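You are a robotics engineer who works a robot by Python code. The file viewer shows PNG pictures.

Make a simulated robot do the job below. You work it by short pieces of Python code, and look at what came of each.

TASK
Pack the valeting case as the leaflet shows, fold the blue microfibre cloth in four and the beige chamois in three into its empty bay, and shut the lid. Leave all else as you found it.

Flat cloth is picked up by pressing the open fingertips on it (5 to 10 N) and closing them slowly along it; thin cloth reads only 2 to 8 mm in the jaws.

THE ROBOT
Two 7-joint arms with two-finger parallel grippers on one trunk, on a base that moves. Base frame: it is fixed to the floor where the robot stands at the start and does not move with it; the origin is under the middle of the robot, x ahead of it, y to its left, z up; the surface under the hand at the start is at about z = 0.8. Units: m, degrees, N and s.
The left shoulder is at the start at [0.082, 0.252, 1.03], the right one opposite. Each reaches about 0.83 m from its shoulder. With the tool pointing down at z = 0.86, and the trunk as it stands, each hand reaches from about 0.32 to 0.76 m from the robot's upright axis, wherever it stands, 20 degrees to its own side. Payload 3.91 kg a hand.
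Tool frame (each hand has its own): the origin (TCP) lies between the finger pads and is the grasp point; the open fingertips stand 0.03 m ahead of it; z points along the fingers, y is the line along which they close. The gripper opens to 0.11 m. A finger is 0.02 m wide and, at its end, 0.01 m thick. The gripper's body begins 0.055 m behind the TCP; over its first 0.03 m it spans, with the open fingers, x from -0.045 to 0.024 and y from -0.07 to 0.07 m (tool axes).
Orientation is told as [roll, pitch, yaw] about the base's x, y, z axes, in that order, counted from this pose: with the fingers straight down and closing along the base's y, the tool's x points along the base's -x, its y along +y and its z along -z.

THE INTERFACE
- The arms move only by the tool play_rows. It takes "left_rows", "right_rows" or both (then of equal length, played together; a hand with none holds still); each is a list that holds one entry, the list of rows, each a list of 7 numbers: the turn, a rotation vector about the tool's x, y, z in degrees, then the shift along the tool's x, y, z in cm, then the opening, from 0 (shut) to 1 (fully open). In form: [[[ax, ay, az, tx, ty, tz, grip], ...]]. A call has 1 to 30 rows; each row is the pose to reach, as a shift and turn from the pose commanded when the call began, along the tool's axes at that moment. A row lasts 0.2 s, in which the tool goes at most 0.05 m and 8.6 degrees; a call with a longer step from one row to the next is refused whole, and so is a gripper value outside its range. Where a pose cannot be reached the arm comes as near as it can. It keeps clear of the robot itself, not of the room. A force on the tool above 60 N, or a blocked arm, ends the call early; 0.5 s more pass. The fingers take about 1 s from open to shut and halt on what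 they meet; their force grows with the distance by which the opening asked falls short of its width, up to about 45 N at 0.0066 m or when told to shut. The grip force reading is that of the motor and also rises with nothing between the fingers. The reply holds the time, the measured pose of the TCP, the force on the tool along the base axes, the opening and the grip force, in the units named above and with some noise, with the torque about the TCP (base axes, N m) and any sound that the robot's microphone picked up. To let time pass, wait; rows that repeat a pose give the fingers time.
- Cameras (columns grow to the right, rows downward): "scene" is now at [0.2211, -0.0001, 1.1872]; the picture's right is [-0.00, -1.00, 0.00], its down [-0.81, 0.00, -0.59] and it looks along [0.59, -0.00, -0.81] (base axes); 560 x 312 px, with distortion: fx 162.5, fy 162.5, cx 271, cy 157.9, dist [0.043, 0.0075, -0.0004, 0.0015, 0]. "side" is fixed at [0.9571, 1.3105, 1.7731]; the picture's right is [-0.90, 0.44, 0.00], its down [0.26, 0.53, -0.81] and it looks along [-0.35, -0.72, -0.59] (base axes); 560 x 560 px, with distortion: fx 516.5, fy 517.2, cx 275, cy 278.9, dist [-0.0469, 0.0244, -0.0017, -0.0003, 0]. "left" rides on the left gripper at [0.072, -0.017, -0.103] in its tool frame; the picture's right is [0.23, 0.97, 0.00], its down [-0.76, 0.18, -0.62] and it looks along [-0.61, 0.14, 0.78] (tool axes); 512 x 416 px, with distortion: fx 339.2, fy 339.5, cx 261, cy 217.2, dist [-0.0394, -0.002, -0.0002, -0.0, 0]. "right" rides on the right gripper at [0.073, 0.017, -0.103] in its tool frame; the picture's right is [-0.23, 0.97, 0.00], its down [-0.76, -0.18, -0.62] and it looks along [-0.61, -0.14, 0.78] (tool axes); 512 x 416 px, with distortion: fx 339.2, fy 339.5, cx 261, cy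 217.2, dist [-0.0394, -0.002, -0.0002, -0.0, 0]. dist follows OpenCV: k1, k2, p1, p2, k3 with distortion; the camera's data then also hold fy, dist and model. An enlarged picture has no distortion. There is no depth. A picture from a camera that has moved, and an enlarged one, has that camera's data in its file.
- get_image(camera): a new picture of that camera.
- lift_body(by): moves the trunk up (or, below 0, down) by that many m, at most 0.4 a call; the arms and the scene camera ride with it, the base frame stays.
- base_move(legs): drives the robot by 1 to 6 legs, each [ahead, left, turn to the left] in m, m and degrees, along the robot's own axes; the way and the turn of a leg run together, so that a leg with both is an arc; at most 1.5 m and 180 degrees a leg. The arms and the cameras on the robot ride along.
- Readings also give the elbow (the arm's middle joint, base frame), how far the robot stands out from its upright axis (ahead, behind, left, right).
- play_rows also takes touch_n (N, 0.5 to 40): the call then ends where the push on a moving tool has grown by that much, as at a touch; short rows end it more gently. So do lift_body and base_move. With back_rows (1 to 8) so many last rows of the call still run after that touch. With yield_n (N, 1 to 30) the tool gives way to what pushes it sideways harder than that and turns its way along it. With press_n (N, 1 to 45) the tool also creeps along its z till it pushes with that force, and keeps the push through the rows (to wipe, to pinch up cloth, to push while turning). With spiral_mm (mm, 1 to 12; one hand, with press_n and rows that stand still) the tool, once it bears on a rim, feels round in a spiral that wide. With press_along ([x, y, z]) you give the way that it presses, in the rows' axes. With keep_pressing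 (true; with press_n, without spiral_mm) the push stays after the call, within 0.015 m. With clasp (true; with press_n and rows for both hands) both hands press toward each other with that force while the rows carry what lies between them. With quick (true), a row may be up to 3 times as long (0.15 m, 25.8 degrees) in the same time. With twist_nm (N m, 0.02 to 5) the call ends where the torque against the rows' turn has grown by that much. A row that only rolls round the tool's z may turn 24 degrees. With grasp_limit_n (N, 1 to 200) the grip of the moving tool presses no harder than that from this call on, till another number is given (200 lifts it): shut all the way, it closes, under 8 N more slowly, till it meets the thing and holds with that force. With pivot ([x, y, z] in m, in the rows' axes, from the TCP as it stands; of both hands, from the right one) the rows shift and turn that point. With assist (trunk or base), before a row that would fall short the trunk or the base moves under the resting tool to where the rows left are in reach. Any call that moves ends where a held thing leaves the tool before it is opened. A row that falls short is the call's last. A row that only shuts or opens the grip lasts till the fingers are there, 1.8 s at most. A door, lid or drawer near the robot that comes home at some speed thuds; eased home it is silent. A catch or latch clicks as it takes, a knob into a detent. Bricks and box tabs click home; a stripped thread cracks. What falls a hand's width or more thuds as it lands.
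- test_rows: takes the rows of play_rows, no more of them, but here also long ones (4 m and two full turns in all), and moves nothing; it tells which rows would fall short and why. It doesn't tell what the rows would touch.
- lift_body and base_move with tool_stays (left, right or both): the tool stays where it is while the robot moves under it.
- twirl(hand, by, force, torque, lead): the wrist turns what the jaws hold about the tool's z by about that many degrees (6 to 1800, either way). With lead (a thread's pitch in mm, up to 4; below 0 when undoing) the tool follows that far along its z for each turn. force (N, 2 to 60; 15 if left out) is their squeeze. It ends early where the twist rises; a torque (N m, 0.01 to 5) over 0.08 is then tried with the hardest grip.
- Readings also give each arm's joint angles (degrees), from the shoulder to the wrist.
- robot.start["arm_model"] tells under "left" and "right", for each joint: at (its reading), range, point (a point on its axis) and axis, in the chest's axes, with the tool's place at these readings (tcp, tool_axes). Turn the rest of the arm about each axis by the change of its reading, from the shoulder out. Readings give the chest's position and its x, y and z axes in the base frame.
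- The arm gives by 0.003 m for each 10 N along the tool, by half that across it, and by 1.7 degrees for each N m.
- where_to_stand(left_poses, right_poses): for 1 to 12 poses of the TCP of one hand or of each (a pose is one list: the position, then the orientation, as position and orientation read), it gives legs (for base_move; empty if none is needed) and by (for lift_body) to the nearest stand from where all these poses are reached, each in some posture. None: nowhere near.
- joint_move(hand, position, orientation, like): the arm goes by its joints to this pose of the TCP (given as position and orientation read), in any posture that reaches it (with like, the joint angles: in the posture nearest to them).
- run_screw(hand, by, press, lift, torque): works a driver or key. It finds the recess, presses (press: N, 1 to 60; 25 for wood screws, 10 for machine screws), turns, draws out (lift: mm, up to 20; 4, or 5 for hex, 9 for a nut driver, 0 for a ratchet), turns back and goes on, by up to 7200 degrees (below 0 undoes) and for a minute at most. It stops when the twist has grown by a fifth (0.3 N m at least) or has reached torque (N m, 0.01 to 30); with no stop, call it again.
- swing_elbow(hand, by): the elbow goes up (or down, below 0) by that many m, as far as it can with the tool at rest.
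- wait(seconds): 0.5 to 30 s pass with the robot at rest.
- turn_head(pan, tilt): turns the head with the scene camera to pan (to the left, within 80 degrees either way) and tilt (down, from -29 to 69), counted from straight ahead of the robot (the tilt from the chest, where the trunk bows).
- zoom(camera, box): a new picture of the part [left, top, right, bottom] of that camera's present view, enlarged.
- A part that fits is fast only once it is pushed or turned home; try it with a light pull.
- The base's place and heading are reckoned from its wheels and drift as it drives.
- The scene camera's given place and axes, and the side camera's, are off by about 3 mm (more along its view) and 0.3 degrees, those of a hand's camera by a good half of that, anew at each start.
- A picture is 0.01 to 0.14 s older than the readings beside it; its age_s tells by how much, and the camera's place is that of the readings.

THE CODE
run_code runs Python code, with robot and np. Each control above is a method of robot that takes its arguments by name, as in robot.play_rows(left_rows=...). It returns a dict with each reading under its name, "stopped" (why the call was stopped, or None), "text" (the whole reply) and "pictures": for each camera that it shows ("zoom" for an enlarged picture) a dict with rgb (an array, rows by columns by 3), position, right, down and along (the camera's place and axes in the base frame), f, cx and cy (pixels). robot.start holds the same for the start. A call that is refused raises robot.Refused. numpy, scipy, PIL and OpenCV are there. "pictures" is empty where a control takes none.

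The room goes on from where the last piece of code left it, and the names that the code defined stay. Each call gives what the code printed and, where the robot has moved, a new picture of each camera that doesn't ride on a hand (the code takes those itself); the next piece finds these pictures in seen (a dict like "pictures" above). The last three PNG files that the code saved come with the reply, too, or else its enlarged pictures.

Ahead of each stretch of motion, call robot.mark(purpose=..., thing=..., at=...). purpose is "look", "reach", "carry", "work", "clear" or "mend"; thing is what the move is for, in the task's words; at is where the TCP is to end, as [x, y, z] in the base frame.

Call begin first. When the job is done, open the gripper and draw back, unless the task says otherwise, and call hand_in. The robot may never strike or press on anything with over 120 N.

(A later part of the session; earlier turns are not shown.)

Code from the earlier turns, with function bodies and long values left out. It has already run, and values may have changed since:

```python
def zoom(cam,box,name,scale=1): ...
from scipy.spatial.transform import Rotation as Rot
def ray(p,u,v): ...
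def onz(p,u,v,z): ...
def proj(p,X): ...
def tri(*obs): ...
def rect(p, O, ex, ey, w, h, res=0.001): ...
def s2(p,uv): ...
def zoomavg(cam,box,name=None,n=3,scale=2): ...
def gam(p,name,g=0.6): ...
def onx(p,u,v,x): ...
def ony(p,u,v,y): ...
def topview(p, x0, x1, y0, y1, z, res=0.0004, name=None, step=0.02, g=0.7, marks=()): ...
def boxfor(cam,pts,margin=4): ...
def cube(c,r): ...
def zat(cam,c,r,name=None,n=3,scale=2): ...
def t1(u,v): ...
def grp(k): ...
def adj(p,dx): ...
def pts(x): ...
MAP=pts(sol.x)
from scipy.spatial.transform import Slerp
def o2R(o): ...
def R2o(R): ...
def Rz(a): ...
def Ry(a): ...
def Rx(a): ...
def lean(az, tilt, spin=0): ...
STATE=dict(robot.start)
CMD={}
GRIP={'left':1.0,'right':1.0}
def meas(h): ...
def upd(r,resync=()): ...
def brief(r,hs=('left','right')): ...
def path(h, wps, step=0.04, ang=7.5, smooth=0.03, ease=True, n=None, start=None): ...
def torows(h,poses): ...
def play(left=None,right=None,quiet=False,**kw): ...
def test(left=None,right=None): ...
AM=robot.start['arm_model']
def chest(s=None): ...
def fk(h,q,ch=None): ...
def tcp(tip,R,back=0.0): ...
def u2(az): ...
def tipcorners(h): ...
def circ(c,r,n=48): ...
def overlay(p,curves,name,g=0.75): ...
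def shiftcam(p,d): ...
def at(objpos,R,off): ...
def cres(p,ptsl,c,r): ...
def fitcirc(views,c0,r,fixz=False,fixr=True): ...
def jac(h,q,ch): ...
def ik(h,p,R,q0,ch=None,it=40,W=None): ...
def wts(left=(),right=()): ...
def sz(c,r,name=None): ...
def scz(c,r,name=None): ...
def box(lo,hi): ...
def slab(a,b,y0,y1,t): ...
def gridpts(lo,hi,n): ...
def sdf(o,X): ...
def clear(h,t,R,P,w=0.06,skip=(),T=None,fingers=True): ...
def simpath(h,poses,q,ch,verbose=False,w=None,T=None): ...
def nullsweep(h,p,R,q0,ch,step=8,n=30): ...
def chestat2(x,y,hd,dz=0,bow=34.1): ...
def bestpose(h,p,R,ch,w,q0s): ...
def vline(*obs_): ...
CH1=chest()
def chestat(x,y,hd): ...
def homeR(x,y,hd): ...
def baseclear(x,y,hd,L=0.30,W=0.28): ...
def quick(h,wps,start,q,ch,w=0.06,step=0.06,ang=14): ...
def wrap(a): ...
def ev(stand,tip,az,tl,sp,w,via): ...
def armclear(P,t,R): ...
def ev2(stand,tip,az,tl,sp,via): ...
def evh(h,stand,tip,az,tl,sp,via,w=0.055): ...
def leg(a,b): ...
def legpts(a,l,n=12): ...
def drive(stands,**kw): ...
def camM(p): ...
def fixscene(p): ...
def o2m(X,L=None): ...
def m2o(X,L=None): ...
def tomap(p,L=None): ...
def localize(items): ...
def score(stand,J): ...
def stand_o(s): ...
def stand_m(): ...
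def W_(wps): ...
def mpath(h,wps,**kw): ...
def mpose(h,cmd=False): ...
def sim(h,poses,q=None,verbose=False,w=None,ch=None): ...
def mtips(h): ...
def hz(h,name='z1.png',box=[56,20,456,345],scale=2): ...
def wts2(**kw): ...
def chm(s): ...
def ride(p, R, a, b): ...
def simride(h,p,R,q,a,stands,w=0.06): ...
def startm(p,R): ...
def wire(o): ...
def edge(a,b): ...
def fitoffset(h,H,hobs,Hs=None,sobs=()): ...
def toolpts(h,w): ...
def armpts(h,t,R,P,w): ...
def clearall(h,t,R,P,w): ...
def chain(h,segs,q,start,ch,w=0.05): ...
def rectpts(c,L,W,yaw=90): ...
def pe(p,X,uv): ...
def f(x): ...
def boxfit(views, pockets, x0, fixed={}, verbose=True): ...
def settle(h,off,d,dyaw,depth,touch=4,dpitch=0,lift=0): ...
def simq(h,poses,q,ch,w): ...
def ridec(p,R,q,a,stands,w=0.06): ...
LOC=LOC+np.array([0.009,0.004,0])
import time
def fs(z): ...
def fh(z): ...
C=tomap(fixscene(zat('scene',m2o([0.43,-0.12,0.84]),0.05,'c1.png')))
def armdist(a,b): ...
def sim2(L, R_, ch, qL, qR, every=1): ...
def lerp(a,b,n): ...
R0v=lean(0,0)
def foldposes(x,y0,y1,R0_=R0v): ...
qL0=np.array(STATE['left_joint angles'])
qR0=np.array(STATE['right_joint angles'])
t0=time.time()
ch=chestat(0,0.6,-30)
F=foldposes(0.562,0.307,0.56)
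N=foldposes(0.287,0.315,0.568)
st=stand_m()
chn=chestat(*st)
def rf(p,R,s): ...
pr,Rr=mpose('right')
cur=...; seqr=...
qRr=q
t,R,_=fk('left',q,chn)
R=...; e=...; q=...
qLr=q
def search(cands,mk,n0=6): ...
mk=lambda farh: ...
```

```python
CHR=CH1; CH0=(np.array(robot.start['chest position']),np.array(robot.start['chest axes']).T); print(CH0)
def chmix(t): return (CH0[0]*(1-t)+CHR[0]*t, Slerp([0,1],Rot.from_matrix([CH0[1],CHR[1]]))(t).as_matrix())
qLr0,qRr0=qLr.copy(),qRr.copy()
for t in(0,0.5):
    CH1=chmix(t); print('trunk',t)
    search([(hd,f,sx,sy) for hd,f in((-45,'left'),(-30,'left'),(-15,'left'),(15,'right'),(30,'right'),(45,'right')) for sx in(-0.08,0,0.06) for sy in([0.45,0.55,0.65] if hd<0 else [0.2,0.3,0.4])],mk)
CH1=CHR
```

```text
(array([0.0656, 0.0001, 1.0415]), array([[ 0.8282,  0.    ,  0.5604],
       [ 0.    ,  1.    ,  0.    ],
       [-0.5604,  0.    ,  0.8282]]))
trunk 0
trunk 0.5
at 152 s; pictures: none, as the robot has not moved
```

```python
def search(cands,mk,n0=6,allp=False):
  for hd,farh,sx,sy in cands:
        ch=chestat(sx,sy,hd); seq=mk(farh); P_={}
        for h,q in(('left',qLr),('right',qRr)):
            t,R,_=fk(h,q,ch); P_[h]=lerp((t,R),(seq[h][0][0]+[0,0,0.1],seq[h][0][1]),n0)+seq[h]
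        o1=sim2(P_['left'][:n0],P_['right'][:n0],ch,qLr,qRr,every=99)
        o=sim2(P_['left'][n0:],P_['right'][n0:],ch,o1['qL'],o1['qR'],every=2)
        if allp or(o['err']<0.002 and o['mg'][0]>3): print(hd,sx,sy,{k:(v.tolist() if hasattr(v,'tolist') else v) for k,v in o.items()})
CH1=CH0
search([(hd,f,sx,sy) for hd,f in((-45,'left'),(-30,'left'),(30,'right'),(45,'right')) for sx in(-0.08,0.02) for sy in([0.55,0.65,0.75] if hd<0 else [0.1,0.2,0.3])],mk,allp=True)
def foldx(y,x0,x1,sg,tl=35):
    out=[]
    for t in np.linspace(0,1,7):
        R=lean(0,sg*tl*t**1.5,-90); tip=np.array([x0+(x1-x0)*(1-np.cos(np.pi*t))/2,y,0.803+0.015*t+0.10*np.sin(np.pi*t)]); out.append((tcp(tip,R),R,0))
    return out
for nm,CH1 in(('low',CH0),('high',CHR)):
  print(nm,'far->near'); search([(0,'',sx,0.445) for sx in(-0.15,-0.1,-0.05,0,0.05)],lambda f:{'left':foldx(0.58,0.56,0.305,1),'right':foldx(0.31,0.56,0.305,1)},allp=True)
  print(nm,'near->far'); search([(0,'',sx,0.445) for sx in(-0.15,-0.1,-0.05,0,0.05)],lambda f:{'left':foldx(0.58,0.29,0.545,-1),'right':foldx(0.31,0.29,0.545,-1)},allp=True)
CH1=CHR
```

```text
(0.035, 'upper', 'wrist', 6), 'qL': [86.0, 91.0, -59.0, 131.0, 89.0, -49.0, 84.0], 'qR': [133.0, -23.0, -97.0, 107.0, -88.0, 111.0, -95.0]}
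-45 0.02 0.75 {'err': 0.2789, 'mg': (0, 'left', 4, 2), 'aa': (0.014, 'upper', 'wrist', 6), 'qL': [119.0, 15.0, -58.0, 2.0, 91.0, -72.0, 24.0], 'qR': [139.0, -21.0, -102.0, 107.0, -87.0, 104.0, -99.0]}
-30 -0.08 0.55 {'err': 0.1187, 'mg': (0, 'right', 2, 5), 'aa': (0.046, 'upper', 'cam', 6), 'qL': [90.0, 70.0, -54.0, 102.0, 99.0, -67.0, 55.0], 'qR': [128.0, -23.0, -97.0, 89.0, -90.0, 115.0, -97.0]}
-30 -0.08 0.65 {'err': 0.1705, 'mg': (0, 'left', 4, 4), 'aa': (-0.025, 'upper', 'wrist', 6), 'qL': [120.0, 13.0, -58.0, 2.0, 93.0, -79.0, 13.0], 'qR': [133.0, -23.0, -101.0, 88.0, -87.0, 110.0, -101.0]}
-30 -0.08 0.75 {'err': 0.132, 'mg': (0, 'left', 4, 4), 'aa': (-0.01, 'upper', 'wrist', 6), 'qL': [121.0, 2.0, -88.0, 2.0, 120.0, -72.0, 23.0], 'qR': [135.0, -11.0, -104.0, 97.0, -90.0, 107.0, -104.0]}
-30 0.02 0.55 {'err': 0.1096, 'mg': (0, 'right', 2, 5), 'aa': (0.025, 'upper', 'wrist', 6), 'qL': [84.0, 80.0, -53.0, 125.0, 95.0, -58.0, 70.0], 'qR': [129.0, -23.0, -96.0, 103.0, -83.0, 115.0, -81.0]}
-30 0.02 0.65 {'err': 0.0177, 'mg': (0, 'right', 2, 6), 'aa': (0.051, 'upper', 'wrist', 6), 'qL': [90.0, 60.0, -55.0, 120.0, 82.0, -67.0, 83.0], 'qR': [138.0, -23.0, -101.0, 106.0, -77.0, 105.0, -83.0]}
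-30 0.02 0.75 {'err': 0.0665, 'mg': (0, 'left', 2, 0), 'aa': (0.107, 'cam', 'fore', 6), 'qL': [115.0, 46.0, -84.0, 109.0, 83.0, -56.0, 92.0], 'qR': [137.0, -9.0, -103.0, 118.0, -83.0, 106.0, -86.0]}
30 -0.08 0.1 {'err': 0.2387, 'mg': (0, 'right', 2, 5), 'aa': (0.112, 'wrist', 'fore', 2), 'qL': [101.0, 41.0, -56.0, 77.0, 104.0, -102.0, 6.0], 'qR': [124.0, -23.0, -110.0, 14.0, -86.0, 115.0, -117.0]}
30 -0.08 0.2 {'err': 0.1546, 'mg': (1, 'right', 2, 6), 'aa': (0.106, 'housing', 'fore', 4), 'qL': [96.0, 37.0, -54.0, 93.0, 102.0, -96.0, 23.0], 'qR': [125.0, -22.0, -123.0, 12.0, -75.0, 113.0, -122.0]}
30 -0.08 0.3 {'err': 0.0791, 'mg': (1, 'right', 6, 6), 'aa': (0.106, 'housing', 'fore', 6), 'qL': [94.0, 30.0, -55.0, 103.0, 96.0, -92.0, 37.0], 'qR': [125.0, -20.0, -121.0, 5.0, -78.0, 114.0, -130.0]}
30 0.02 0.1 {'err': 0.199, 'mg': (0, 'right', 2, 4), 'aa': (0.126, 'darkbox', 'cam', 4), 'qL': [92.0, 58.0, -52.0, 98.0, 110.0, -98.0, 9.0], 'qR': [126.0, -23.0, -110.0, 23.0, -80.0, 115.0, -106.0]}
30 0.02 0.2 {'err': 0.1068, 'mg': (0, 'right', 2, 5), 'aa': (0.121, 'fore', 'cam', 0), 'qL': [86.0, 52.0, -47.0, 114.0, 106.0, -94.0, 27.0], 'qR': [126.0, -23.0, -114.0, 20.0, -78.0, 115.0, -111.0]}
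30 0.02 0.3 {'err': 0.0186, 'mg': (0, 'right', 2, 6), 'aa': (0.087, 'wrist', 'upper', 0), 'qL': [84.0, 42.0, -49.0, 125.0, 98.0, -92.0, 44.0], 'qR': [125.0, -23.0, -123.0, 15.0, -72.0, 114.0, -118.0]}
45 -0.08 0.1 {'err': 0.1751, 'mg': (1, 'right', 6, 5), 'aa': (0.114, 'housing', 'fore', 4), 'qL': [110.0, 13.0, -62.0, 50.0, 98.0, -105.0, -6.0], 'qR': [132.0, -9.0, -123.0, 18.0, -65.0, 111.0, -114.0]}
45 -0.08 0.2 {'err': 0.0875, 'mg': (2, 'right', 6, 5), 'aa': (0.106, 'housing', 'fore', 6), 'qL': [104.0, 13.0, -60.0, 72.0, 98.0, -100.0, 13.0], 'qR': [130.0, -4.0, -133.0, 22.0, -61.0, 110.0, -117.0]}
45 -0.08 0.3 {'err': 0.08, 'mg': (0, 'left', 2, 0), 'aa': (0.05, 'cam', 'upper', 0), 'qL': [121.0, 14.0, -91.0, 85.0, 119.0, -74.0, 21.0], 'qR': [125.0, 3.0, -112.0, 20.0, -87.0, 114.0, -122.0]}
45 0.02 0.1 {'err': 0.126, 'mg': (1, 'right', 6, 6), 'aa': (0.126, 'darkbox', 'cam', 4), 'qL': [101.0, 31.0, -58.0, 80.0, 103.0, -105.0, 5.0], 'qR': [127.0, -18.0, -144.0, 12.0, -48.0, 114.0, -112.0]}
45 0.02 0.2 {'err': 0.0365, 'mg': (1, 'right', 6, 5), 'aa': (0.119, 'wrist', 'upper', 0), 'qL': [95.0, 29.0, -56.0, 98.0, 101.0, -100.0, 22.0], 'qR': [126.0, -15.0, -146.0, 12.0, -48.0, 114.0, -115.0]}
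45 0.02 0.3 {'err': 0.0233, 'mg': (0, 'left', 2, 0), 'aa': (0.039, 'wrist', 'upper', 0), 'qL': [105.0, 27.0, -73.0, 109.0, 105.0, -83.0, 35.0], 'qR': [129.0, 12.0, -108.0, 57.0, -78.0, 114.0, -93.0]}
low far->near
0 -0.15 0.445 {'err': 0.0002, 'mg': (4, 'right', 4, 6), 'aa': (0.121, 'darkbox', 'cam', 0), 'qL': [111.0, 40.0, -85.0, 140.0, 46.0, -100.0, 5.0], 'qR': [133.0, 38.0, -107.0, 140.0, -128.0, 86.0, 17.0]}
0 -0.1 0.445 {'err': 0.025, 'mg': (0, 'left', 4, 6), 'aa': (0.11, 'wrist', 'cam', 6), 'qL': [106.0, 36.0, -82.0, 144.0, 44.0, -108.0, 8.0], 'qR': [128.0, 35.0, -102.0, 144.0, -129.0, 94.0, 21.0]}
0 -0.05 0.445 {'err': 0.0654, 'mg': (0, 'left', 4, 5), 'aa': (0.079, 'wrist', 'cam', 6), 'qL': [108.0, 29.0, -86.0, 144.0, 45.0, -112.0, 16.0], 'qR': [117.0, 29.0, -94.0, 144.0, -131.0, 106.0, 22.0]}
0 0 0.445 {'err': 0.1, 'mg': (0, 'left', 4, 4), 'aa': (0.021, 'wrist', 'wrist', 6), 'qL': [116.0, 18.0, -97.0, 144.0, 50.0, -112.0, 33.0], 'qR': [119.0, 17.0, -99.0, 144.0, -129.0, 110.0, 35.0]}
0 0.05 0.445 {'err': 0.1244, 'mg': (0, 'left', 4, 4), 'aa': (-0.055, 'wrist', 'wrist', 6), 'qL': [122.0, -1.0, -104.0, 144.0, 59.0, -114.0, 55.0], 'qR': [123.0, -1.0, -104.0, 144.0, -121.0, 113.0, 56.0]}
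low near->far
0 -0.15 0.445 {'err': 0.1051, 'mg': (0, 'left', 6, 6), 'aa': (0.121, 'darkbox', 'cam', 0), 'qL': [127.0, -6.0, -146.0, 13.0, 154.0, -115.0, -76.0], 'qR': [127.0, -5.0, -146.0, 13.0, -26.0, 115.0, -76.0]}
0 -0.1 0.445 {'err': 0.0565, 'mg': (0, 'left', 6, 6), 'aa': (0.121, 'darkbox', 'cam', 0), 'qL': [127.0, -6.0, -146.0, 14.0, 154.0, -115.0, -75.0], 'qR': [127.0, -6.0, -146.0, 14.0, -26.0, 115.0, -75.0]}
0 -0.05 0.445 {'err': 0.0095, 'mg': (1, 'left', 6, 6), 'aa': (0.121, 'darkbox', 'cam', 0), 'qL': [127.0, -6.0, -146.0, 15.0, 155.0, -114.0, -74.0], 'qR': [129.0, -4.0, -140.0, 20.0, -30.0, 113.0, -72.0]}
0 0 0.445 {'err': 0.0174, 'mg': (0, 'left', 4, 0), 'aa': (0.118, 'wrist', 'cam', 0), 'qL': [121.0, 14.0, -91.0, 52.0, 112.0, -114.0, -47.0], 'qR': [122.0, 14.0, -93.0, 52.0, -66.0, 113.0, -48.0]}
0 0.05 0.445 {'err': 0.0589, 'mg': (0, 'left', 4, 0), 'aa': (0.093, 'wrist', 'cam', 0), 'qL': [116.0, 22.0, -82.0, 72.0, 110.0, -114.0, -34.0], 'qR': [116.0, 22.0, -82.0, 72.0, -70.0, 114.0, -34.0]}
high far->near
0 -0.15 0.445 {'err': 0.2686, 'mg': (0, 'left', 4, 4), 'aa': (-0.013, 'wrist', 'wrist', 6), 'qL': [73.0, -18.0, -94.0, 2.0, 51.0, -29.0, -43.0], 'qR': [73.0, -18.0, -95.0, 2.0, -128.0, 29.0, -43.0]}
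0 -0.1 0.445 {'err': 0.3056, 'mg': (0, 'left', 4, 2), 'aa': (-0.063, 'wrist', 'wrist', 6), 'qL': [68.0, -20.0, -98.0, 2.0, 42.0, -27.0, -31.0], 'qR': [68.0, -20.0, -100.0, 2.0, -136.0, 27.0, -31.0]}
0 -0.05 0.445 {'err': 0, 'mg': (2, 'right', 5, 6), 'aa': (0.121, 'darkbox', 'cam', 0), 'qL': [78.0, 38.0, -108.0, 135.0, 13.0, -92.0, 15.0], 'qR': [94.0, 32.0, -125.0, 135.0, -162.0, 88.0, 30.0]}
0 0 0.445 {'err': 0.0004, 'mg': (1, 'right', 4, 5), 'aa': (0.121, 'darkbox', 'cam', 0), 'qL': [75.0, 36.0, -113.0, 140.0, 7.0, -99.0, 20.0], 'qR': [99.0, 21.0, -137.0, 140.0, -162.0, 93.0, 47.0]}
0 0.05 0.445 {'err': 0.0291, 'mg': (0, 'left', 4, 4), 'aa': (0.121, 'darkbox', 'cam', 0), 'qL': [64.0, 35.0, -112.0, 144.0, -3.0, -107.0, 17.0], 'qR': [99.0, 9.0, -145.0, 144.0, -161.0, 101.0, 62.0]}
high near->far
0 -0.15 0.445 {'err': 0.1723, 'mg': (7, 'left', 6, 6), 'aa': (0.121, 'darkbox', 'cam', 0), 'qL': [95.0, -4.0, -85.0, 10.0, 89.0, -108.0, -76.0], 'qR': [96.0, -4.0, -99.0, 10.0, -74.0, 107.0, -76.0]}
0 -0.1 0.445 {'err': 0.1259, 'mg': (7, 'left', 6, 6), 'aa': (0.121, 'darkbox', 'cam', 0), 'qL': [93.0, -4.0, -86.0, 10.0, 90.0, -108.0, -75.0], 'qR': [94.0, -4.0, -100.0, 10.0, -74.0, 107.0, -75.0]}
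0 -0.05 0.445 {'err': 0.0759, 'mg': (8, 'left', 6, 6), 'aa': (0.121, 'darkbox', 'cam', 0), 'qL': [92.0, -4.0, -88.0, 12.0, 93.0, -107.0, -74.0], 'qR': [94.0, -4.0, -114.0, 12.0, -61.0, 104.0, -74.0]}
0 0 0.445 {'err': 0.0298, 'mg': (9, 'left', 6, 6), 'aa': (0.121, 'darkbox', 'cam', 0), 'qL': [90.0, 0.0, -88.0, 22.0, 94.0, -106.0, -68.0], 'qR': [93.0, 0.0, -102.0, 22.0, -72.0, 103.0, -68.0]}
0 0.05 0.445 {'err': 0.0002, 'mg': (6, 'right', 4, 1), 'aa': (0.121, 'darkbox', 'cam', 0), 'qL': [88.0, 7.0, -87.0, 37.0, 95.0, -104.0, -59.0], 'qR': [92.0, 7.0, -99.0, 37.0, -74.0, 100.0, -60.0]}
at 152 s; pictures: none, as the robot has not moved
```

```python
def evalseq(stand,seq,n0=6,up=0.1,q=None):
    ch=chestat(*stand); P_={}; q=q or (qLr,qRr)
    for h,qq in(('left',q[0]),('right',q[1])):
        t,R,_=fk(h,qq,ch); P_[h]=lerp((t,R),(seq[h][0][0]+[0,0,up],seq[h][0][1]),n0)+seq[h]
    o1=sim2(P_['left'][:n0],P_['right'][:n0],ch,q[0],q[1],every=99)
    return sim2(P_['left'][n0:],P_['right'][n0:],ch,o1['qL'],o1['qR'],every=2)
def show(tag,o): print(tag,o['err'],o['mg'],o['aa'],o['qL'].astype(int).tolist(),o['qR'].astype(int).tolist())
def best(tag,stands,seq,k=3):
    L=[(s,evalseq(s,seq)) for s in stands]; L=[x for x in L if x[1]['err']<0.002]; L.sort(key=lambda x:-x[1]['mg'][0])
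    for s,o in L[:k]: show((tag,s),o)
FN={'left':foldx(0.58,0.56,0.305,1,25),'right':foldx(0.31,0.56,0.305,1,25)}
NF={'left':foldx(0.58,0.29,0.545,-1,25),'right':foldx(0.31,0.29,0.545,-1,25)}
def f2(xc,farh):
    o={}
    for h in('left','right'):
        s=1 if h==farh else -1; R=lean(0,-20*s)
        o[h]=[(tcp([xc+s*0.06,0.445,0.805+dz],R),R,0) for dz in(0,0.06,0.12,0.2)]
    return o
for t in(1,0.6,0):
    CH1=chmix(t); print('trunk',t)
    best('FN',[(x,0.445,0) for x in(-0.17,-0.13,-0.09,-0.05,-0.01)],FN,2)
    best('NF',[(x,0.445,0) for x in(-0.08,-0.04,0,0.03,0.06)],NF,2)
    for xc in(0.345,0.505):
        best(('f2',xc),[(xc-d*np.cos(np.radians(hd)).round(2),0.445-d*np.sin(np.radians(hd)).round(2),hd) for hd in(0,20,35,50) for d in(0.42,0.48,0.54) if xc-d*np.cos(np.radians(hd))<0.1],f2(xc,'right'),4)
CH1=CHR
```

```text
trunk 1
('FN', (-0.05, 0.445, 0)) 0 (11, 'left', 4, 5) (0.121, 'darkbox', 'cam', 0) [80, 39, -103, 133, 28, -88, 10] [97, 34, -120, 133, -148, 80, 23]
('FN', (-0.01, 0.445, 0)) 0.0001 (5, 'right', 4, 5) (0.121, 'darkbox', 'cam', 0) [78, 38, -106, 138, 24, -93, 15] [94, 33, -122, 138, -152, 86, 28]
('NF', (0, 0.445, 0)) 0.0001 (13, 'left', 4, 1) (0.121, 'darkbox', 'cam', 0) [91, 3, -88, 28, 91, -97, -65] [94, 3, -101, 28, -76, 94, -65]
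('NF', (0.03, 0.445, 0)) 0.0001 (8, 'left', 4, 1) (0.121, 'darkbox', 'cam', 0) [89, 12, -88, 49, 92, -96, -53] [95, 12, -101, 49, -76, 91, -54]
(('f2', 0.345), (np.float64(0.0378), np.float64(0.07540000000000002), 50)) 0.0001 (26, 'left', 4, 3) (0.065, 'darkbox', 'cam', 0) [98, 32, -77, 118, 74, -84, 34] [110, 20, -92, 74, -69, 84, -76]
(('f2', 0.345), (np.float64(-0.04859999999999998), np.float64(0.17140000000000005), 35)) 0.0003 (24, 'left', 4, 3) (0.065, 'darkbox', 'cam', 0) [98, 27, -78, 120, 69, -89, 55] [110, 13, -92, 64, -68, 91, -94]
(('f2', 0.345), (np.float64(-0.0006000000000000449), np.float64(0.029199999999999948), 50)) 0.0002 (23, 'right', 2, 0) (0.065, 'darkbox', 'cam', 0) [99, 29, -77, 105, 75, -82, 24] [110, 10, -92, 50, -68, 89, -90]
(('f2', 0.345), (np.float64(-0.10619999999999996), np.float64(0.2818), 20)) 0.0002 (18, 'right', 6, 3) (0.065, 'darkbox', 'cam', 0) [99, 22, -79, 120, 66, -95, 74] [111, 5, -93, 52, -68, 97, -112]
(('f2', 0.505), (np.float64(0.05380000000000007), np.float64(0.2818), 20)) 0.0002 (18, 'right', 6, 3) (0.065, 'darkbox', 'cam', 0) [99, 22, -79, 120, 66, -95, 74] [111, 5, -93, 52, -68, 97, -112]
(('f2', 0.505), (np.float64(0.08500000000000002), np.float64(0.445), 0)) 0.0001 (6, 'left', 6, 3) (0.062, 'fore', 'cam', 2) [98, 12, -80, 125, 66, -109, 107] [111, 5, -94, 65, -69, 98, -119]
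trunk 0.6
('FN', (-0.09, 0.445, 0)) 0 (8, 'right', 4, 6) (0.121, 'darkbox', 'cam', 0) [93, 40, -94, 136, 40, -93, 6] [112, 36, -114, 136, -135, 81, 18]
('FN', (-0.05, 0.445, 0)) 0.0003 (1, 'left', 4, 6) (0.121, 'darkbox', 'cam', 0) [92, 39, -97, 143, 38, -97, 12] [111, 35, -115, 143, -138, 86, 25]
('NF', (-0.04, 0.445, 0)) 0.0002 (11, 'left', 6, 6) (0.121, 'darkbox', 'cam', 0) [103, -2, -84, 18, 88, -104, -70] [106, -2, -100, 18, -75, 102, -70]
('NF', (0, 0.445, 0)) 0.0002 (5, 'left', 4, 0) (0.121, 'darkbox', 'cam', 0) [100, 13, -82, 51, 91, -104, -51] [107, 13, -99, 51, -74, 97, -52]
(('f2', 0.345), (np.float64(0.0378), np.float64(0.07540000000000002), 50)) 0.0001 (23, 'left', 6, 3) (0.065, 'darkbox', 'cam', 0) [109, 31, -69, 120, 82, -92, 37] [122, 21, -88, 78, -65, 90, -72]
(('f2', 0.345), (np.float64(-0.0006000000000000449), np.float64(0.029199999999999948), 50)) 0.0002 (21, 'right', 6, 3) (0.065, 'darkbox', 'cam', 0) [109, 28, -70, 107, 81, -90, 27] [122, 12, -89, 56, -66, 94, -84]
(('f2', 0.345), (np.float64(-0.04859999999999998), np.float64(0.17140000000000005), 35)) 0.0001 (18, 'left', 6, 3) (0.065, 'darkbox', 'cam', 0) [110, 26, -70, 122, 78, -97, 57] [122, 15, -88, 68, -65, 96, -89]
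(('f2', 0.345), (np.float64(-0.09780000000000005), np.float64(0.1372), 35)) 0.0001 (13, 'right', 6, 3) (0.065, 'darkbox', 'cam', 0) [110, 25, -71, 110, 76, -94, 47] [122, 3, -89, 41, -67, 102, -104]
(('f2', 0.505), (np.float64(0.06219999999999998), np.float64(0.1372), 35)) 0.0001 (13, 'right', 6, 3) (0.065, 'darkbox', 'cam', 0) [110, 25, -71, 110, 76, -94, 47] [122, 3, -89, 41, -67, 102, -104]
(('f2', 0.505), (np.float64(0.05380000000000007), np.float64(0.2818), 20)) 0.0002 (12, 'left', 6, 3) (0.065, 'darkbox', 'cam', 0) [110, 20, -71, 121, 75, -103, 76] [122, 7, -89, 57, -65, 102, -107]
(('f2', 0.505), (np.float64(0.08500000000000002), np.float64(0.445), 0)) 0.0001 (5, 'left', 6, 3) (0.049, 'fore', 'cam', 2) [115, 10, -76, 125, 80, -110, 111] [123, 6, -89, 69, -65, 104, -114]
(('f2', 0.505), (np.float64(0.025000000000000022), np.float64(0.445), 0)) 0.0002 (5, 'left', 6, 3) (0.065, 'darkbox', 'cam', 0) [112, 12, -73, 116, 74, -110, 98] [123, -3, -90, 44, -69, 109, -130]
trunk 0
('FN', (-0.13, 0.445, 0)) 0.0002 (6, 'right', 4, 6) (0.121, 'darkbox', 'cam', 0) [111, 39, -80, 138, 60, -101, 3] [134, 39, -103, 138, -115, 84, 12]
('NF', (-0.04, 0.445, 0)) 0.0001 (1, 'left', 6, 3) (0.121, 'darkbox', 'cam', 0) [118, 12, -78, 49, 94, -114, -50] [125, 12, -96, 49, -70, 106, -52]
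(('f2', 0.345), (np.float64(-0.0006000000000000449), np.float64(0.029199999999999948), 50)) 0.0002 (12, 'right', 6, 3) (0.065, 'darkbox', 'cam', 0) [126, 24, -60, 105, 90, -102, 30] [140, 12, -84, 56, -62, 103, -79]
(('f2', 0.345), (np.float64(0.0378), np.float64(0.07540000000000002), 50)) 0.0001 (11, 'left', 6, 3) (0.065, 'darkbox', 'cam', 0) [126, 25, -57, 116, 93, -104, 41] [140, 20, -82, 77, -59, 99, -67]
(('f2', 0.345), (np.float64(-0.04859999999999998), np.float64(0.17140000000000005), 35)) 0.0002 (7, 'left', 6, 3) (0.065, 'darkbox', 'cam', 0) [127, 21, -59, 118, 90, -108, 60] [139, 14, -82, 67, -59, 105, -84]
(('f2', 0.345), (np.float64(0.07619999999999999), np.float64(0.12159999999999999), 50)) 0.0002 (7, 'left', 4, 0) (0.065, 'darkbox', 'cam', 0) [127, 25, -55, 126, 98, -105, 52] [140, 26, -80, 93, -57, 95, -56]
(('f2', 0.505), (np.float64(0.06219999999999998), np.float64(0.1372), 35)) 0.0002 (5, 'right', 6, 3) (0.065, 'darkbox', 'cam', 0) [127, 21, -61, 107, 86, -105, 49] [140, 3, -84, 41, -64, 110, -99]
(('f2', 0.505), (np.float64(0.05380000000000007), np.float64(0.2818), 20)) 0.0001 (3, 'left', 6, 3) (0.065, 'darkbox', 'cam', 0) [129, 16, -60, 117, 88, -112, 79] [140, 7, -83, 57, -61, 111, -101]
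(('f2', 0.505), (np.float64(0.08500000000000002), np.float64(0.445), 0)) 0.0002 (1, 'left', 6, 3) (0.037, 'fore', 'cam', 2) [138, 8, -65, 120, 97, -114, 113] [140, 6, -82, 67, -59, 113, -109]
(('f2', 0.505), (np.float64(0.025000000000000022), np.float64(0.445), 0)) 0.0001 (1, 'right', 6, 3) (0.055, 'fore', 'cam', 2) [135, 10, -67, 112, 90, -113, 100] [145, -3, -95, 43, -55, 114, -128]
at 152 s; pictures: none, as the robot has not moved
```

```python
st=stand_m(); pr,Rr=mpose('right',True)
pe_,Re_=rf([0.46,-0.19,1.04],lean(-90,0),st)
robot.mark(purpose='clear',thing='brush',at=list(map(float,m2o(pe_))))
p0,R_=CMD['right']; GRIP['right']=0.34
pp=[(p0,R_,0.46),(p0,R_,0.46)]; GRIP['right']=0.46
pp+=mpath('right',[(pr+[0,-0.02,0.06],Rr,0.46),(pr+[-0.02,-0.08,0.13],lean(-75,-12),0.46),(pe_,Re_,0.42)])
q=sim('right',pp); rr=test(right=pp)
stands=[(-0.08,-0.92,105),(-0.17,-0.25,72),(-0.05,0.445,0)]
a=st
for b in stands: print(np.round(leg(a,b),2),np.round(legpts(a,leg(a,b),4),2).tolist()); a=b
if 'every row' in rr['text']:
    r=play(right=pp); S=sz([0.53,-0.17,0.835],0.16,'s1.png')
```

```text
sim 22 rows: clear ((0.005, 'finger', 'wall_near'), 0) joint margin (29, 6, 21) err 0.0001 max dq 9 end q [118.  43. -98. 109. -84.  86. -25.]
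22 rows: every row is in reach
[  0.22   0.38 -20.79] [[0.36, -0.95, 125.79], [0.21, -0.96, 118.86], [0.06, -0.95, 111.93], [-0.08, -0.92, 105.0]]
[  0.68   0.11 -33.  ] [[-0.08, -0.92, 105.0], [-0.15, -0.7, 94.0], [-0.18, -0.48, 83.0], [-0.17, -0.25, 72.0]]
[  0.54   0.53 -72.  ] [[-0.17, -0.25, 72.0], [-0.23, -0.01, 48.0], [-0.19, 0.24, 24.0], [-0.05, 0.45, 0.0]]
t 157.5 stopped: None
right [ 0.2312 -0.471   1.0423] [-0.4  0.2 35.3] F [0.0, 0.2, -0.2] T [-0.01, 0.0, -0.01] w 0.0473 gf 0.1 
    elbow [0.538, -0.4461, 1.2439] [117.3, 43.3, -97.0, 107.9, -83.7, 87.2, -25.4]
  | right joints allow a turn about the tool's z of: [200.0, -140.0] / stops so far: 1
at 157 s; pictures: scene, side, s1.png
```

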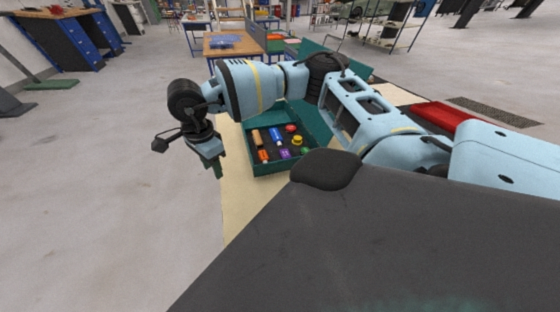

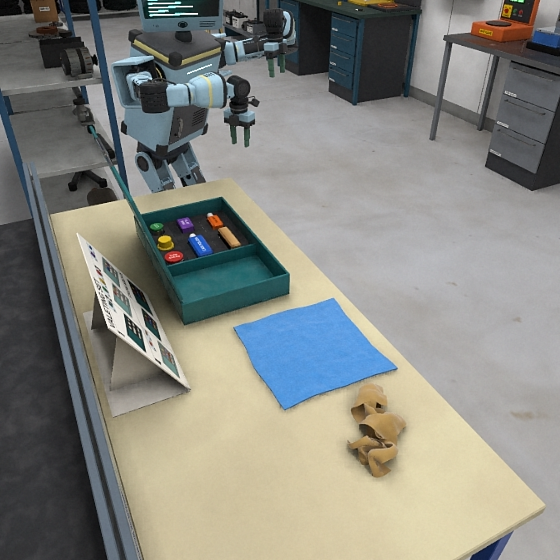

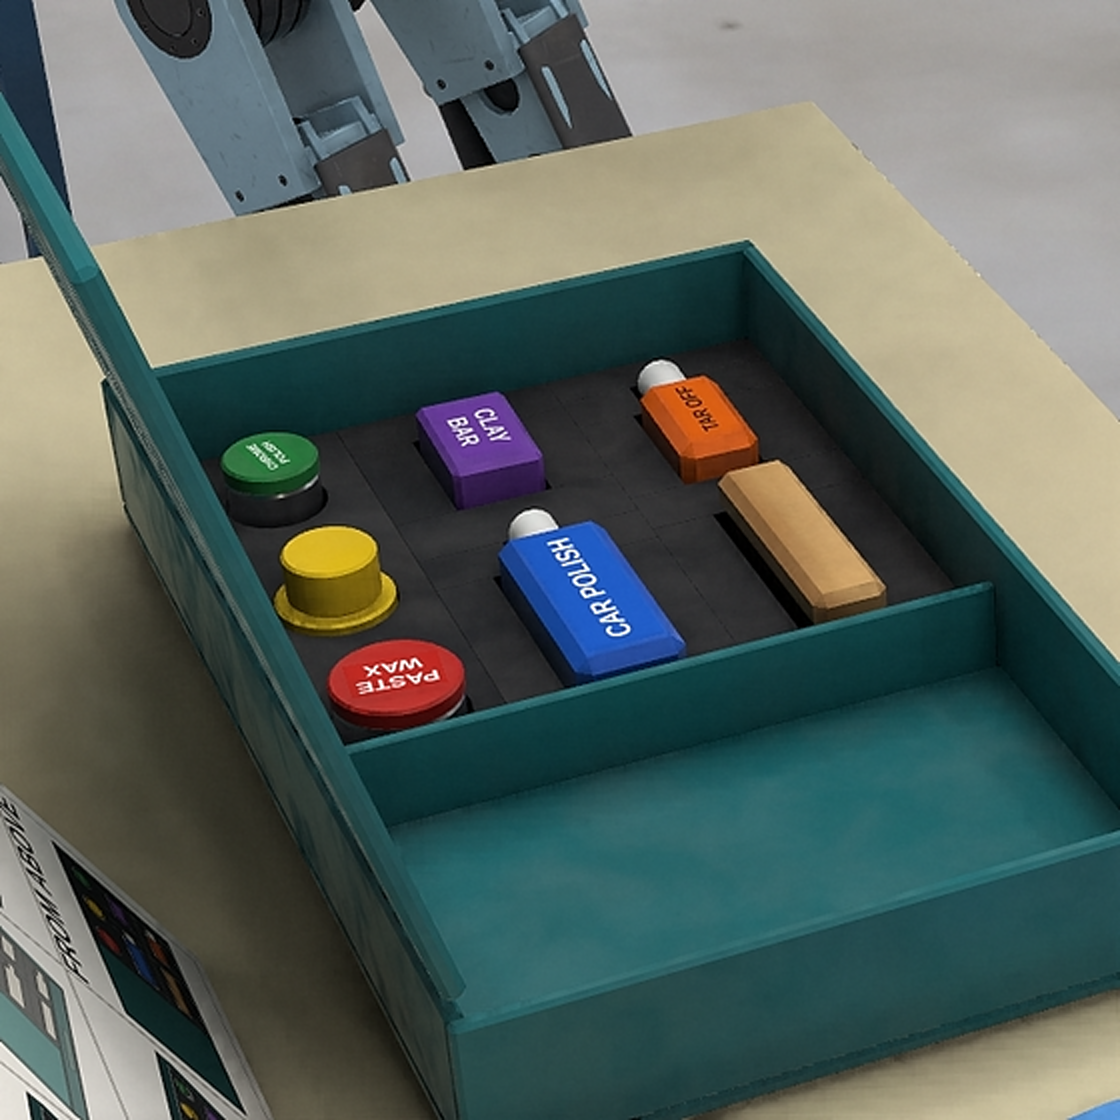

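```python
def relocate(cam,shift,dth):
    global LOC
    c=np.array([cam[0],cam[1],0]); t=Rz(dth)@(np.array([LOC[0],LOC[1],0])-c)+c+[shift[0],shift[1],0]
    LOC=np.array([t[0],t[1],LOC[2]+dth]); print('LOC',LOC,'stand',np.round(stand_m(),3))
relocate(C['position'],(-0.0061,-0.0016),-1.8)
robot.mark(purpose='reach',thing='blue microfibre cloth',at=list(map(float,m2o([0.56,0.31,0.84]))))
r=robot.turn_head(pan=0,tilt=50); upd(r)
r=drive([stand_o(s) for s in stands]); print(stand_m()); brief(r)
```

```text
LOC [ 0.0292  0.0126 -1.5081] stand [  0.348  -0.954 123.992]
[[0.209, 0.377, -18.992], [0.677, 0.109, -33.0], [0.54, 0.526, -72.0]] -> [-0.0993, 0.4398, 2.0] None t 171.0
(np.float64(-0.05847507724445273), np.float64(0.45486925581376464), np.float64(0.49193312465494277))
t 171.0 stopped: None
left [0.293  0.6534 1.2118] [ 0.1 -4.9  1.8] F [-0.2, 0.0, -0.1] T [0.0, -0.02, -0.01] w 0.0768 gf 0.1 
    elbow [0.1819, 0.9101, 1.2592] [116.9, 43.1, -64.2, 114.4, 105.1, -114.4, 75.1]
right [0.3666 0.2616 1.0426] [ -0.4   0.3 -88.7] F [-0.1, -0.4, -0.3] T [0.03, -0.01, 0.0] w 0.0473 gf 0.1 
    elbow [0.2169, -0.0071, 1.2439] [117.3, 43.3, -97.0, 108.0, -83.6, 87.1, -25.3]
  | stops so far: 1 / cut short: leg 3
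at 171 s; pictures: scene, side
```

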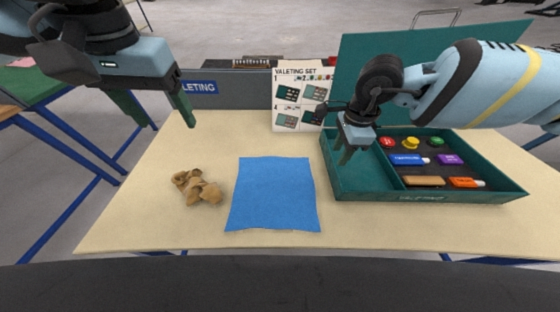

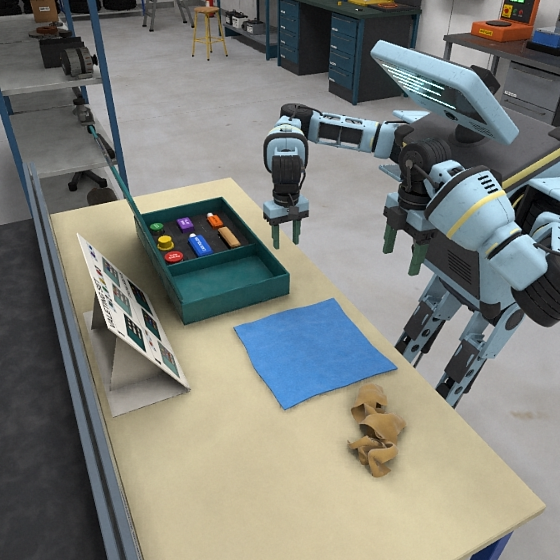

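```python
C0=fixscene(zoomavg('scene',[205,135,365,245],'c1.png',scale=2))
S=sz([0.425,0.445,0.805],0.19,'s1.png')
C=tomap(C0)
for k in('cl_fr','cl_fl','c_nlt','c_nlb'): print(k,proj(C,MAP[k]))
print([ (np.round(onz(S,*uv,0.805),4)).tolist() for uv in[(161,434),(619,302),(914,625),(396,813)]])
```

```text
cl_fr [[714.1726 123.6372]]
cl_fl [[318.701  117.0329]]
c_nlt [[904.0812 313.1533]]
c_nlb [[864.6335 369.0627]]
[[0.5865, 0.2774, 0.805], [0.2659, 0.2886, 0.805], [0.2694, 0.6113, 0.805], [0.5892, 0.6023, 0.805]]
at 171 s; pictures: c1.png, s1.png
```

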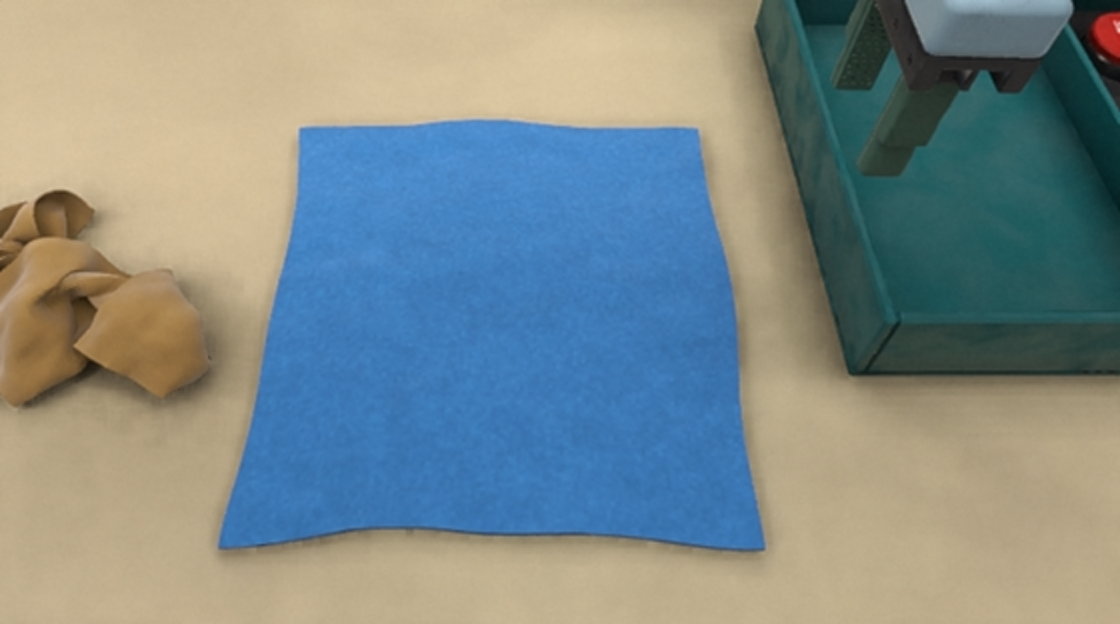

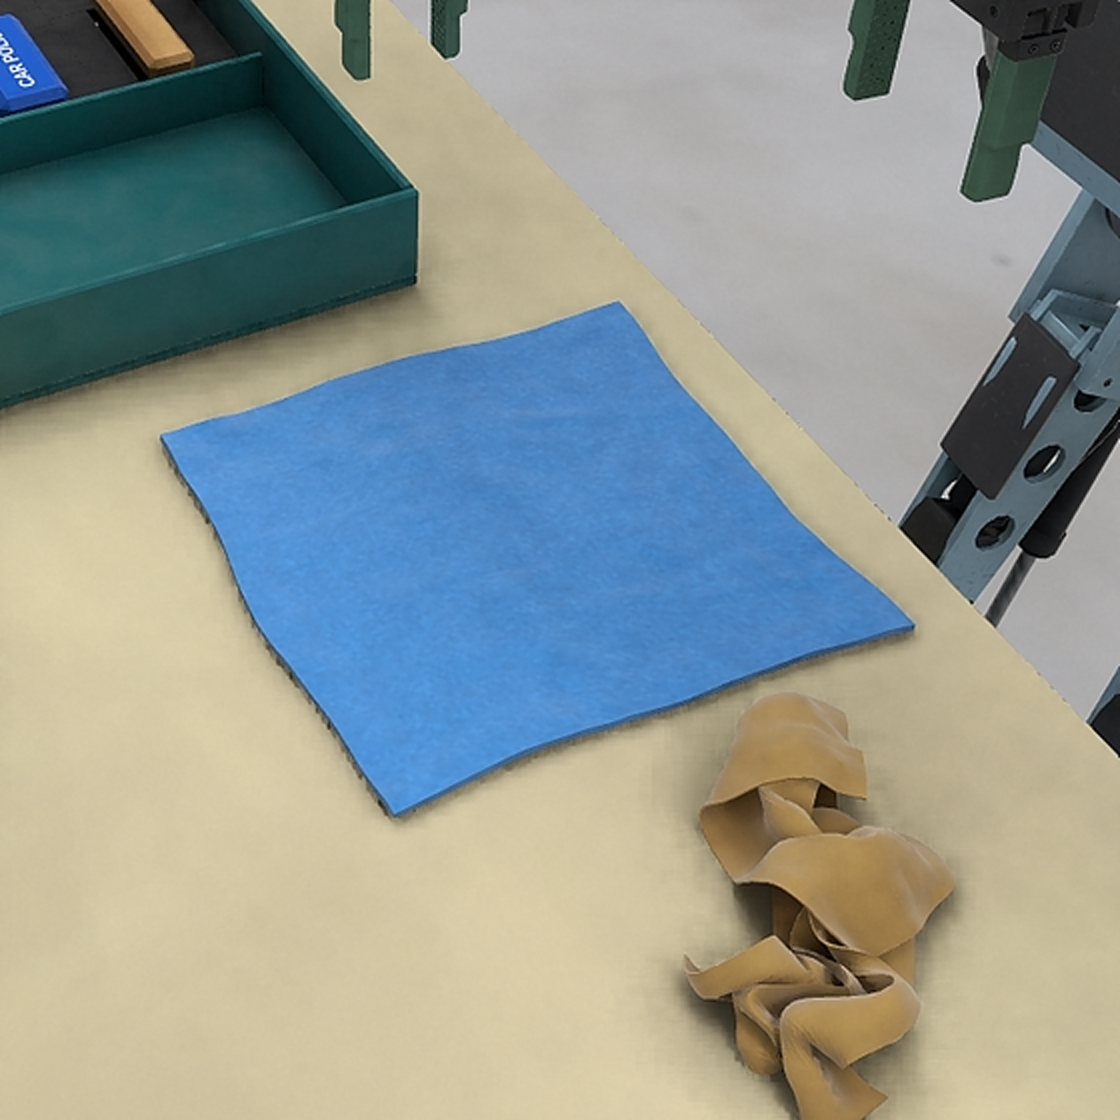

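```python
BC={'fr':np.array([0.5865,0.2774,0.805]),'nr':np.array([0.2659,0.2886,0.805]),'nl':np.array([0.2694,0.6113,0.805]),'fl':np.array([0.5892,0.6023,0.805])}
LOC=localize([(C0,(698,128),BC['fr']),(C0,(300,128),BC['fl']),(C0,(219,546),BC['nl']),(C0,(765,548),BC['nr']),(C0,(851,375),MAP['c_nlb']),(C0,(893,320),MAP['c_nlt'])])
print(np.round(stand_m(),3))
C=tomap(C0)
for k,a_,b_ in(('fr',(698,128),(161,434)),('fl',(300,128),(396,813)),('nl',(219,546),(914,625)),('nr',(765,548),(619,302))): print(k,tri((C,*a_),(S,*b_)))
topview(S,0.22,0.64,0.24,0.66,0.805,0.0005,'t1.png'); topview(C,0.22,0.64,0.24,0.66,0.805,0.0005,'t2.png');
```

```text
LOC [ 0.0296  0.0106 -2.7131] res [ 0.0014  0.0008  0.0017 -0.0006 -0.0015 -0.0005 -0.0017  0.0005  0.0003  0.001  -0.0002 -0.0012]
[-0.049  0.455 -0.713]
fr (array([0.5869, 0.2786, 0.8061]), [0.0, 0.0])
fl (array([0.5898, 0.602 , 0.8056]), [0.0007, 0.0007])
nl (array([0.2684, 0.6108, 0.804 ]), [0.0003, 0.0003])
nr (array([0.2649, 0.2883, 0.804 ]), [0.0007, 0.0007])
at 171 s; pictures: t1.png, t2.png
```

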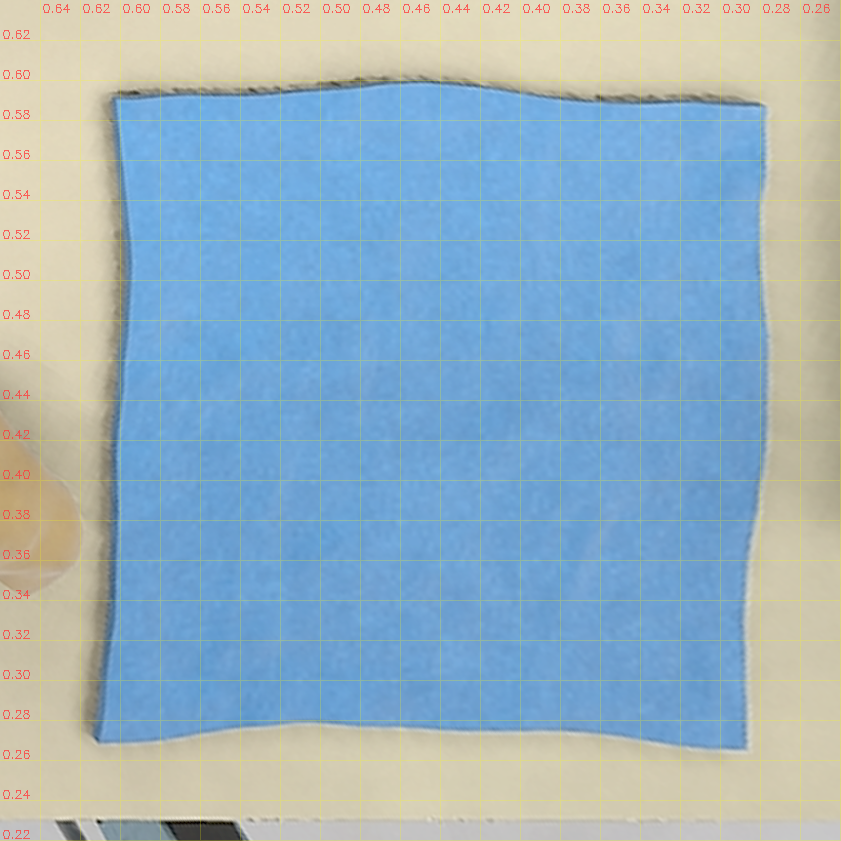

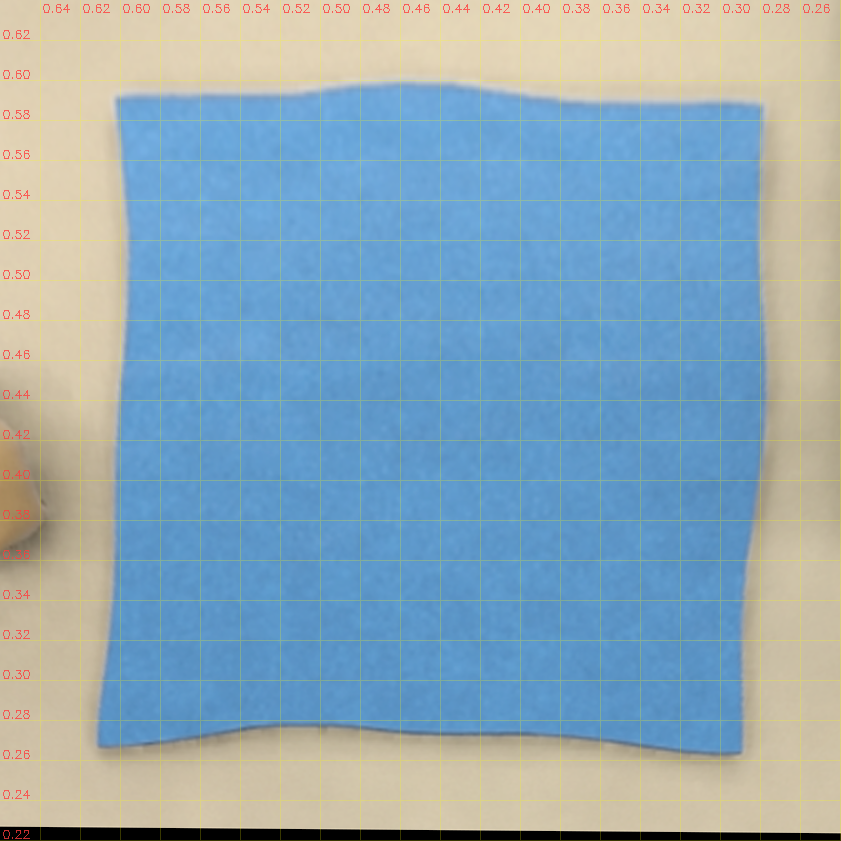

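```python
RV=lean(-0.7,0,-90)
PL=np.array([0.558,0.573,0.805]); PR=np.array([0.556,0.306,0.805])
def both(L,R_,**kw):
    a=mpath('left',L,**kw); b=mpath('right',R_,**kw); n=max(len(a),len(b)); kw['n']=n
    return mpath('left',L,**kw),mpath('right',R_,**kw)
pl,pr=both([(tcp(PL,RV,0.07),RV,0.37),(tcp(PL,RV,0.018),RV,0.37)],[(tcp(PR,RV,0.07),RV,0.37),(tcp(PR,RV,0.018),RV,0.37)])
ql=sim('left',pl); qr=sim('right',pr); test(left=pl,right=pr)
def arc(P0,P1,tilt1,h=0.105,n=14,z1=0.818):
    out=[]
    for t in np.linspace(0,1,n+1)[1:]:
        R=lean(-0.7,tilt1*t**1.3,-90); s=(1-np.cos(np.pi*t))/2
        tip=P0+(P1-P0)*s; tip[2]=P0[2]+(z1-P0[2])*s+h*np.sin(np.pi*t); out.append((m2o(tcp(tip,R)),Rz(-LOC[2])@R,0.0))
    return out
al=arc(PL,np.array([0.315,0.581,0]),25); ar=arc(PR,np.array([0.313,0.316,0]),25)
sim('left',al,q=ql); sim('right',ar,q=qr)
gl=mpath('left',[(tcp(PL,RV,-0.003),RV)],n=1,start=pl[-1][:2]); gr=mpath('right',[(tcp(PR,RV,-0.003),RV)],n=1,start=pr[-1][:2])
test(left=pl[::2]+gl+al,right=pr[::2]+gr+ar)
```

```text
sim 15 rows: clear ((0.107, 'housing', 'table'), 14) joint margin (2, 6, 0) err 0.0 max dq 11 end q [ 90.  13. -84.  52.  75. -80. -50.]
sim 15 rows: clear ((0.064, 'darkbox', 'wall_l'), 14) joint margin (29, 6, 0) err 0.0002 max dq 5 end q [  97.   14. -101.   53.  -90.   72.  -50.]
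15 rows: every row is in reach
sim 14 rows: clear ((0.07, 'housing', 'table'), 13) joint margin (12, 4, 12) err 0.0 max dq 9 end q [  79.   38. -100.  131.   28.  -88.    8.]
sim 14 rows: clear ((0.067, 'darkbox', 'wall_l'), 0) joint margin (12, 4, 12) err 0.0 max dq 9 end q [  96.   34. -119.  131. -147.   79.   21.]
23 rows: every row is in reach
at 171 s; pictures: scene, side
```

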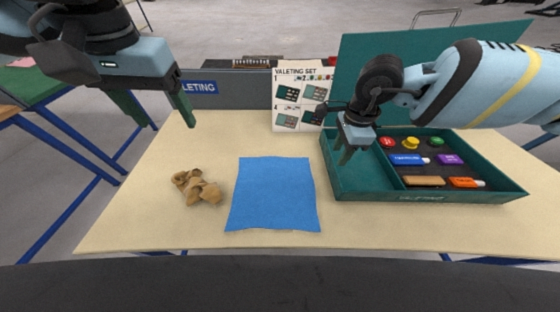

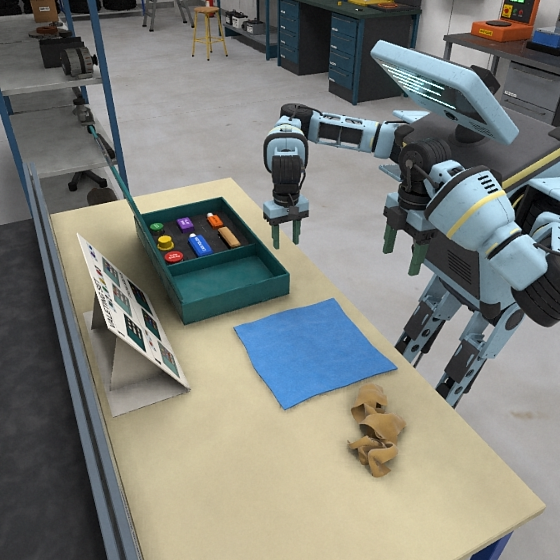

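```python
robot.mark(purpose='reach',thing='blue microfibre cloth',at=list(map(float,gr[-1][0])))
r=play(left=pl,right=pr)
HL=hz('left','hl.png',[0,0,512,416]); HR=hz('right','hr.png',[0,0,512,416])
S=sz([0.56,0.44,0.83],0.15,'s1.png')
print(np.round(mtips('left'),4),np.round(mtips('right'),4))
```

```text
t 174.5 stopped: None
left [0.5014 0.5869 0.8519] [  0.   -0.1 -87.9] F [-0.2, -0.1, 0.3] T [0.03, -0.03, 0.01] w 0.0413 gf 0.1 
    elbow [0.25, 0.748, 1.1188] [93.0, 12.6, -92.3, 51.6, 81.6, -76.2, -49.6]
right [0.5119 0.3205 0.8531] [ -0.1   0.  -88. ] F [0.2, 0.0, -0.3] T [-0.01, 0.02, 0.0] w 0.0413 gf 0.2 
    elbow [0.273, 0.1491, 1.136] [96.7, 14.1, -100.6, 52.5, -90.9, 72.6, -50.4]
  | left joints allow a turn about the tool's z of: [120.0, -220.0] / right joints allow a turn about the tool's z of: [220.0, -120.0] / stops so far: 1
[[0.5374 0.5632 0.8219]
 [0.5377 0.5832 0.8219]
 [0.5787 0.5628 0.8219]
 [0.579  0.5828 0.8219]] [[0.5353 0.2967 0.8231]
 [0.5355 0.3167 0.8231]
 [0.5766 0.2962 0.8231]
 [0.5768 0.3162 0.8231]]
at 174 s; pictures: scene, side, hl.png, hr.png, s1.png
```

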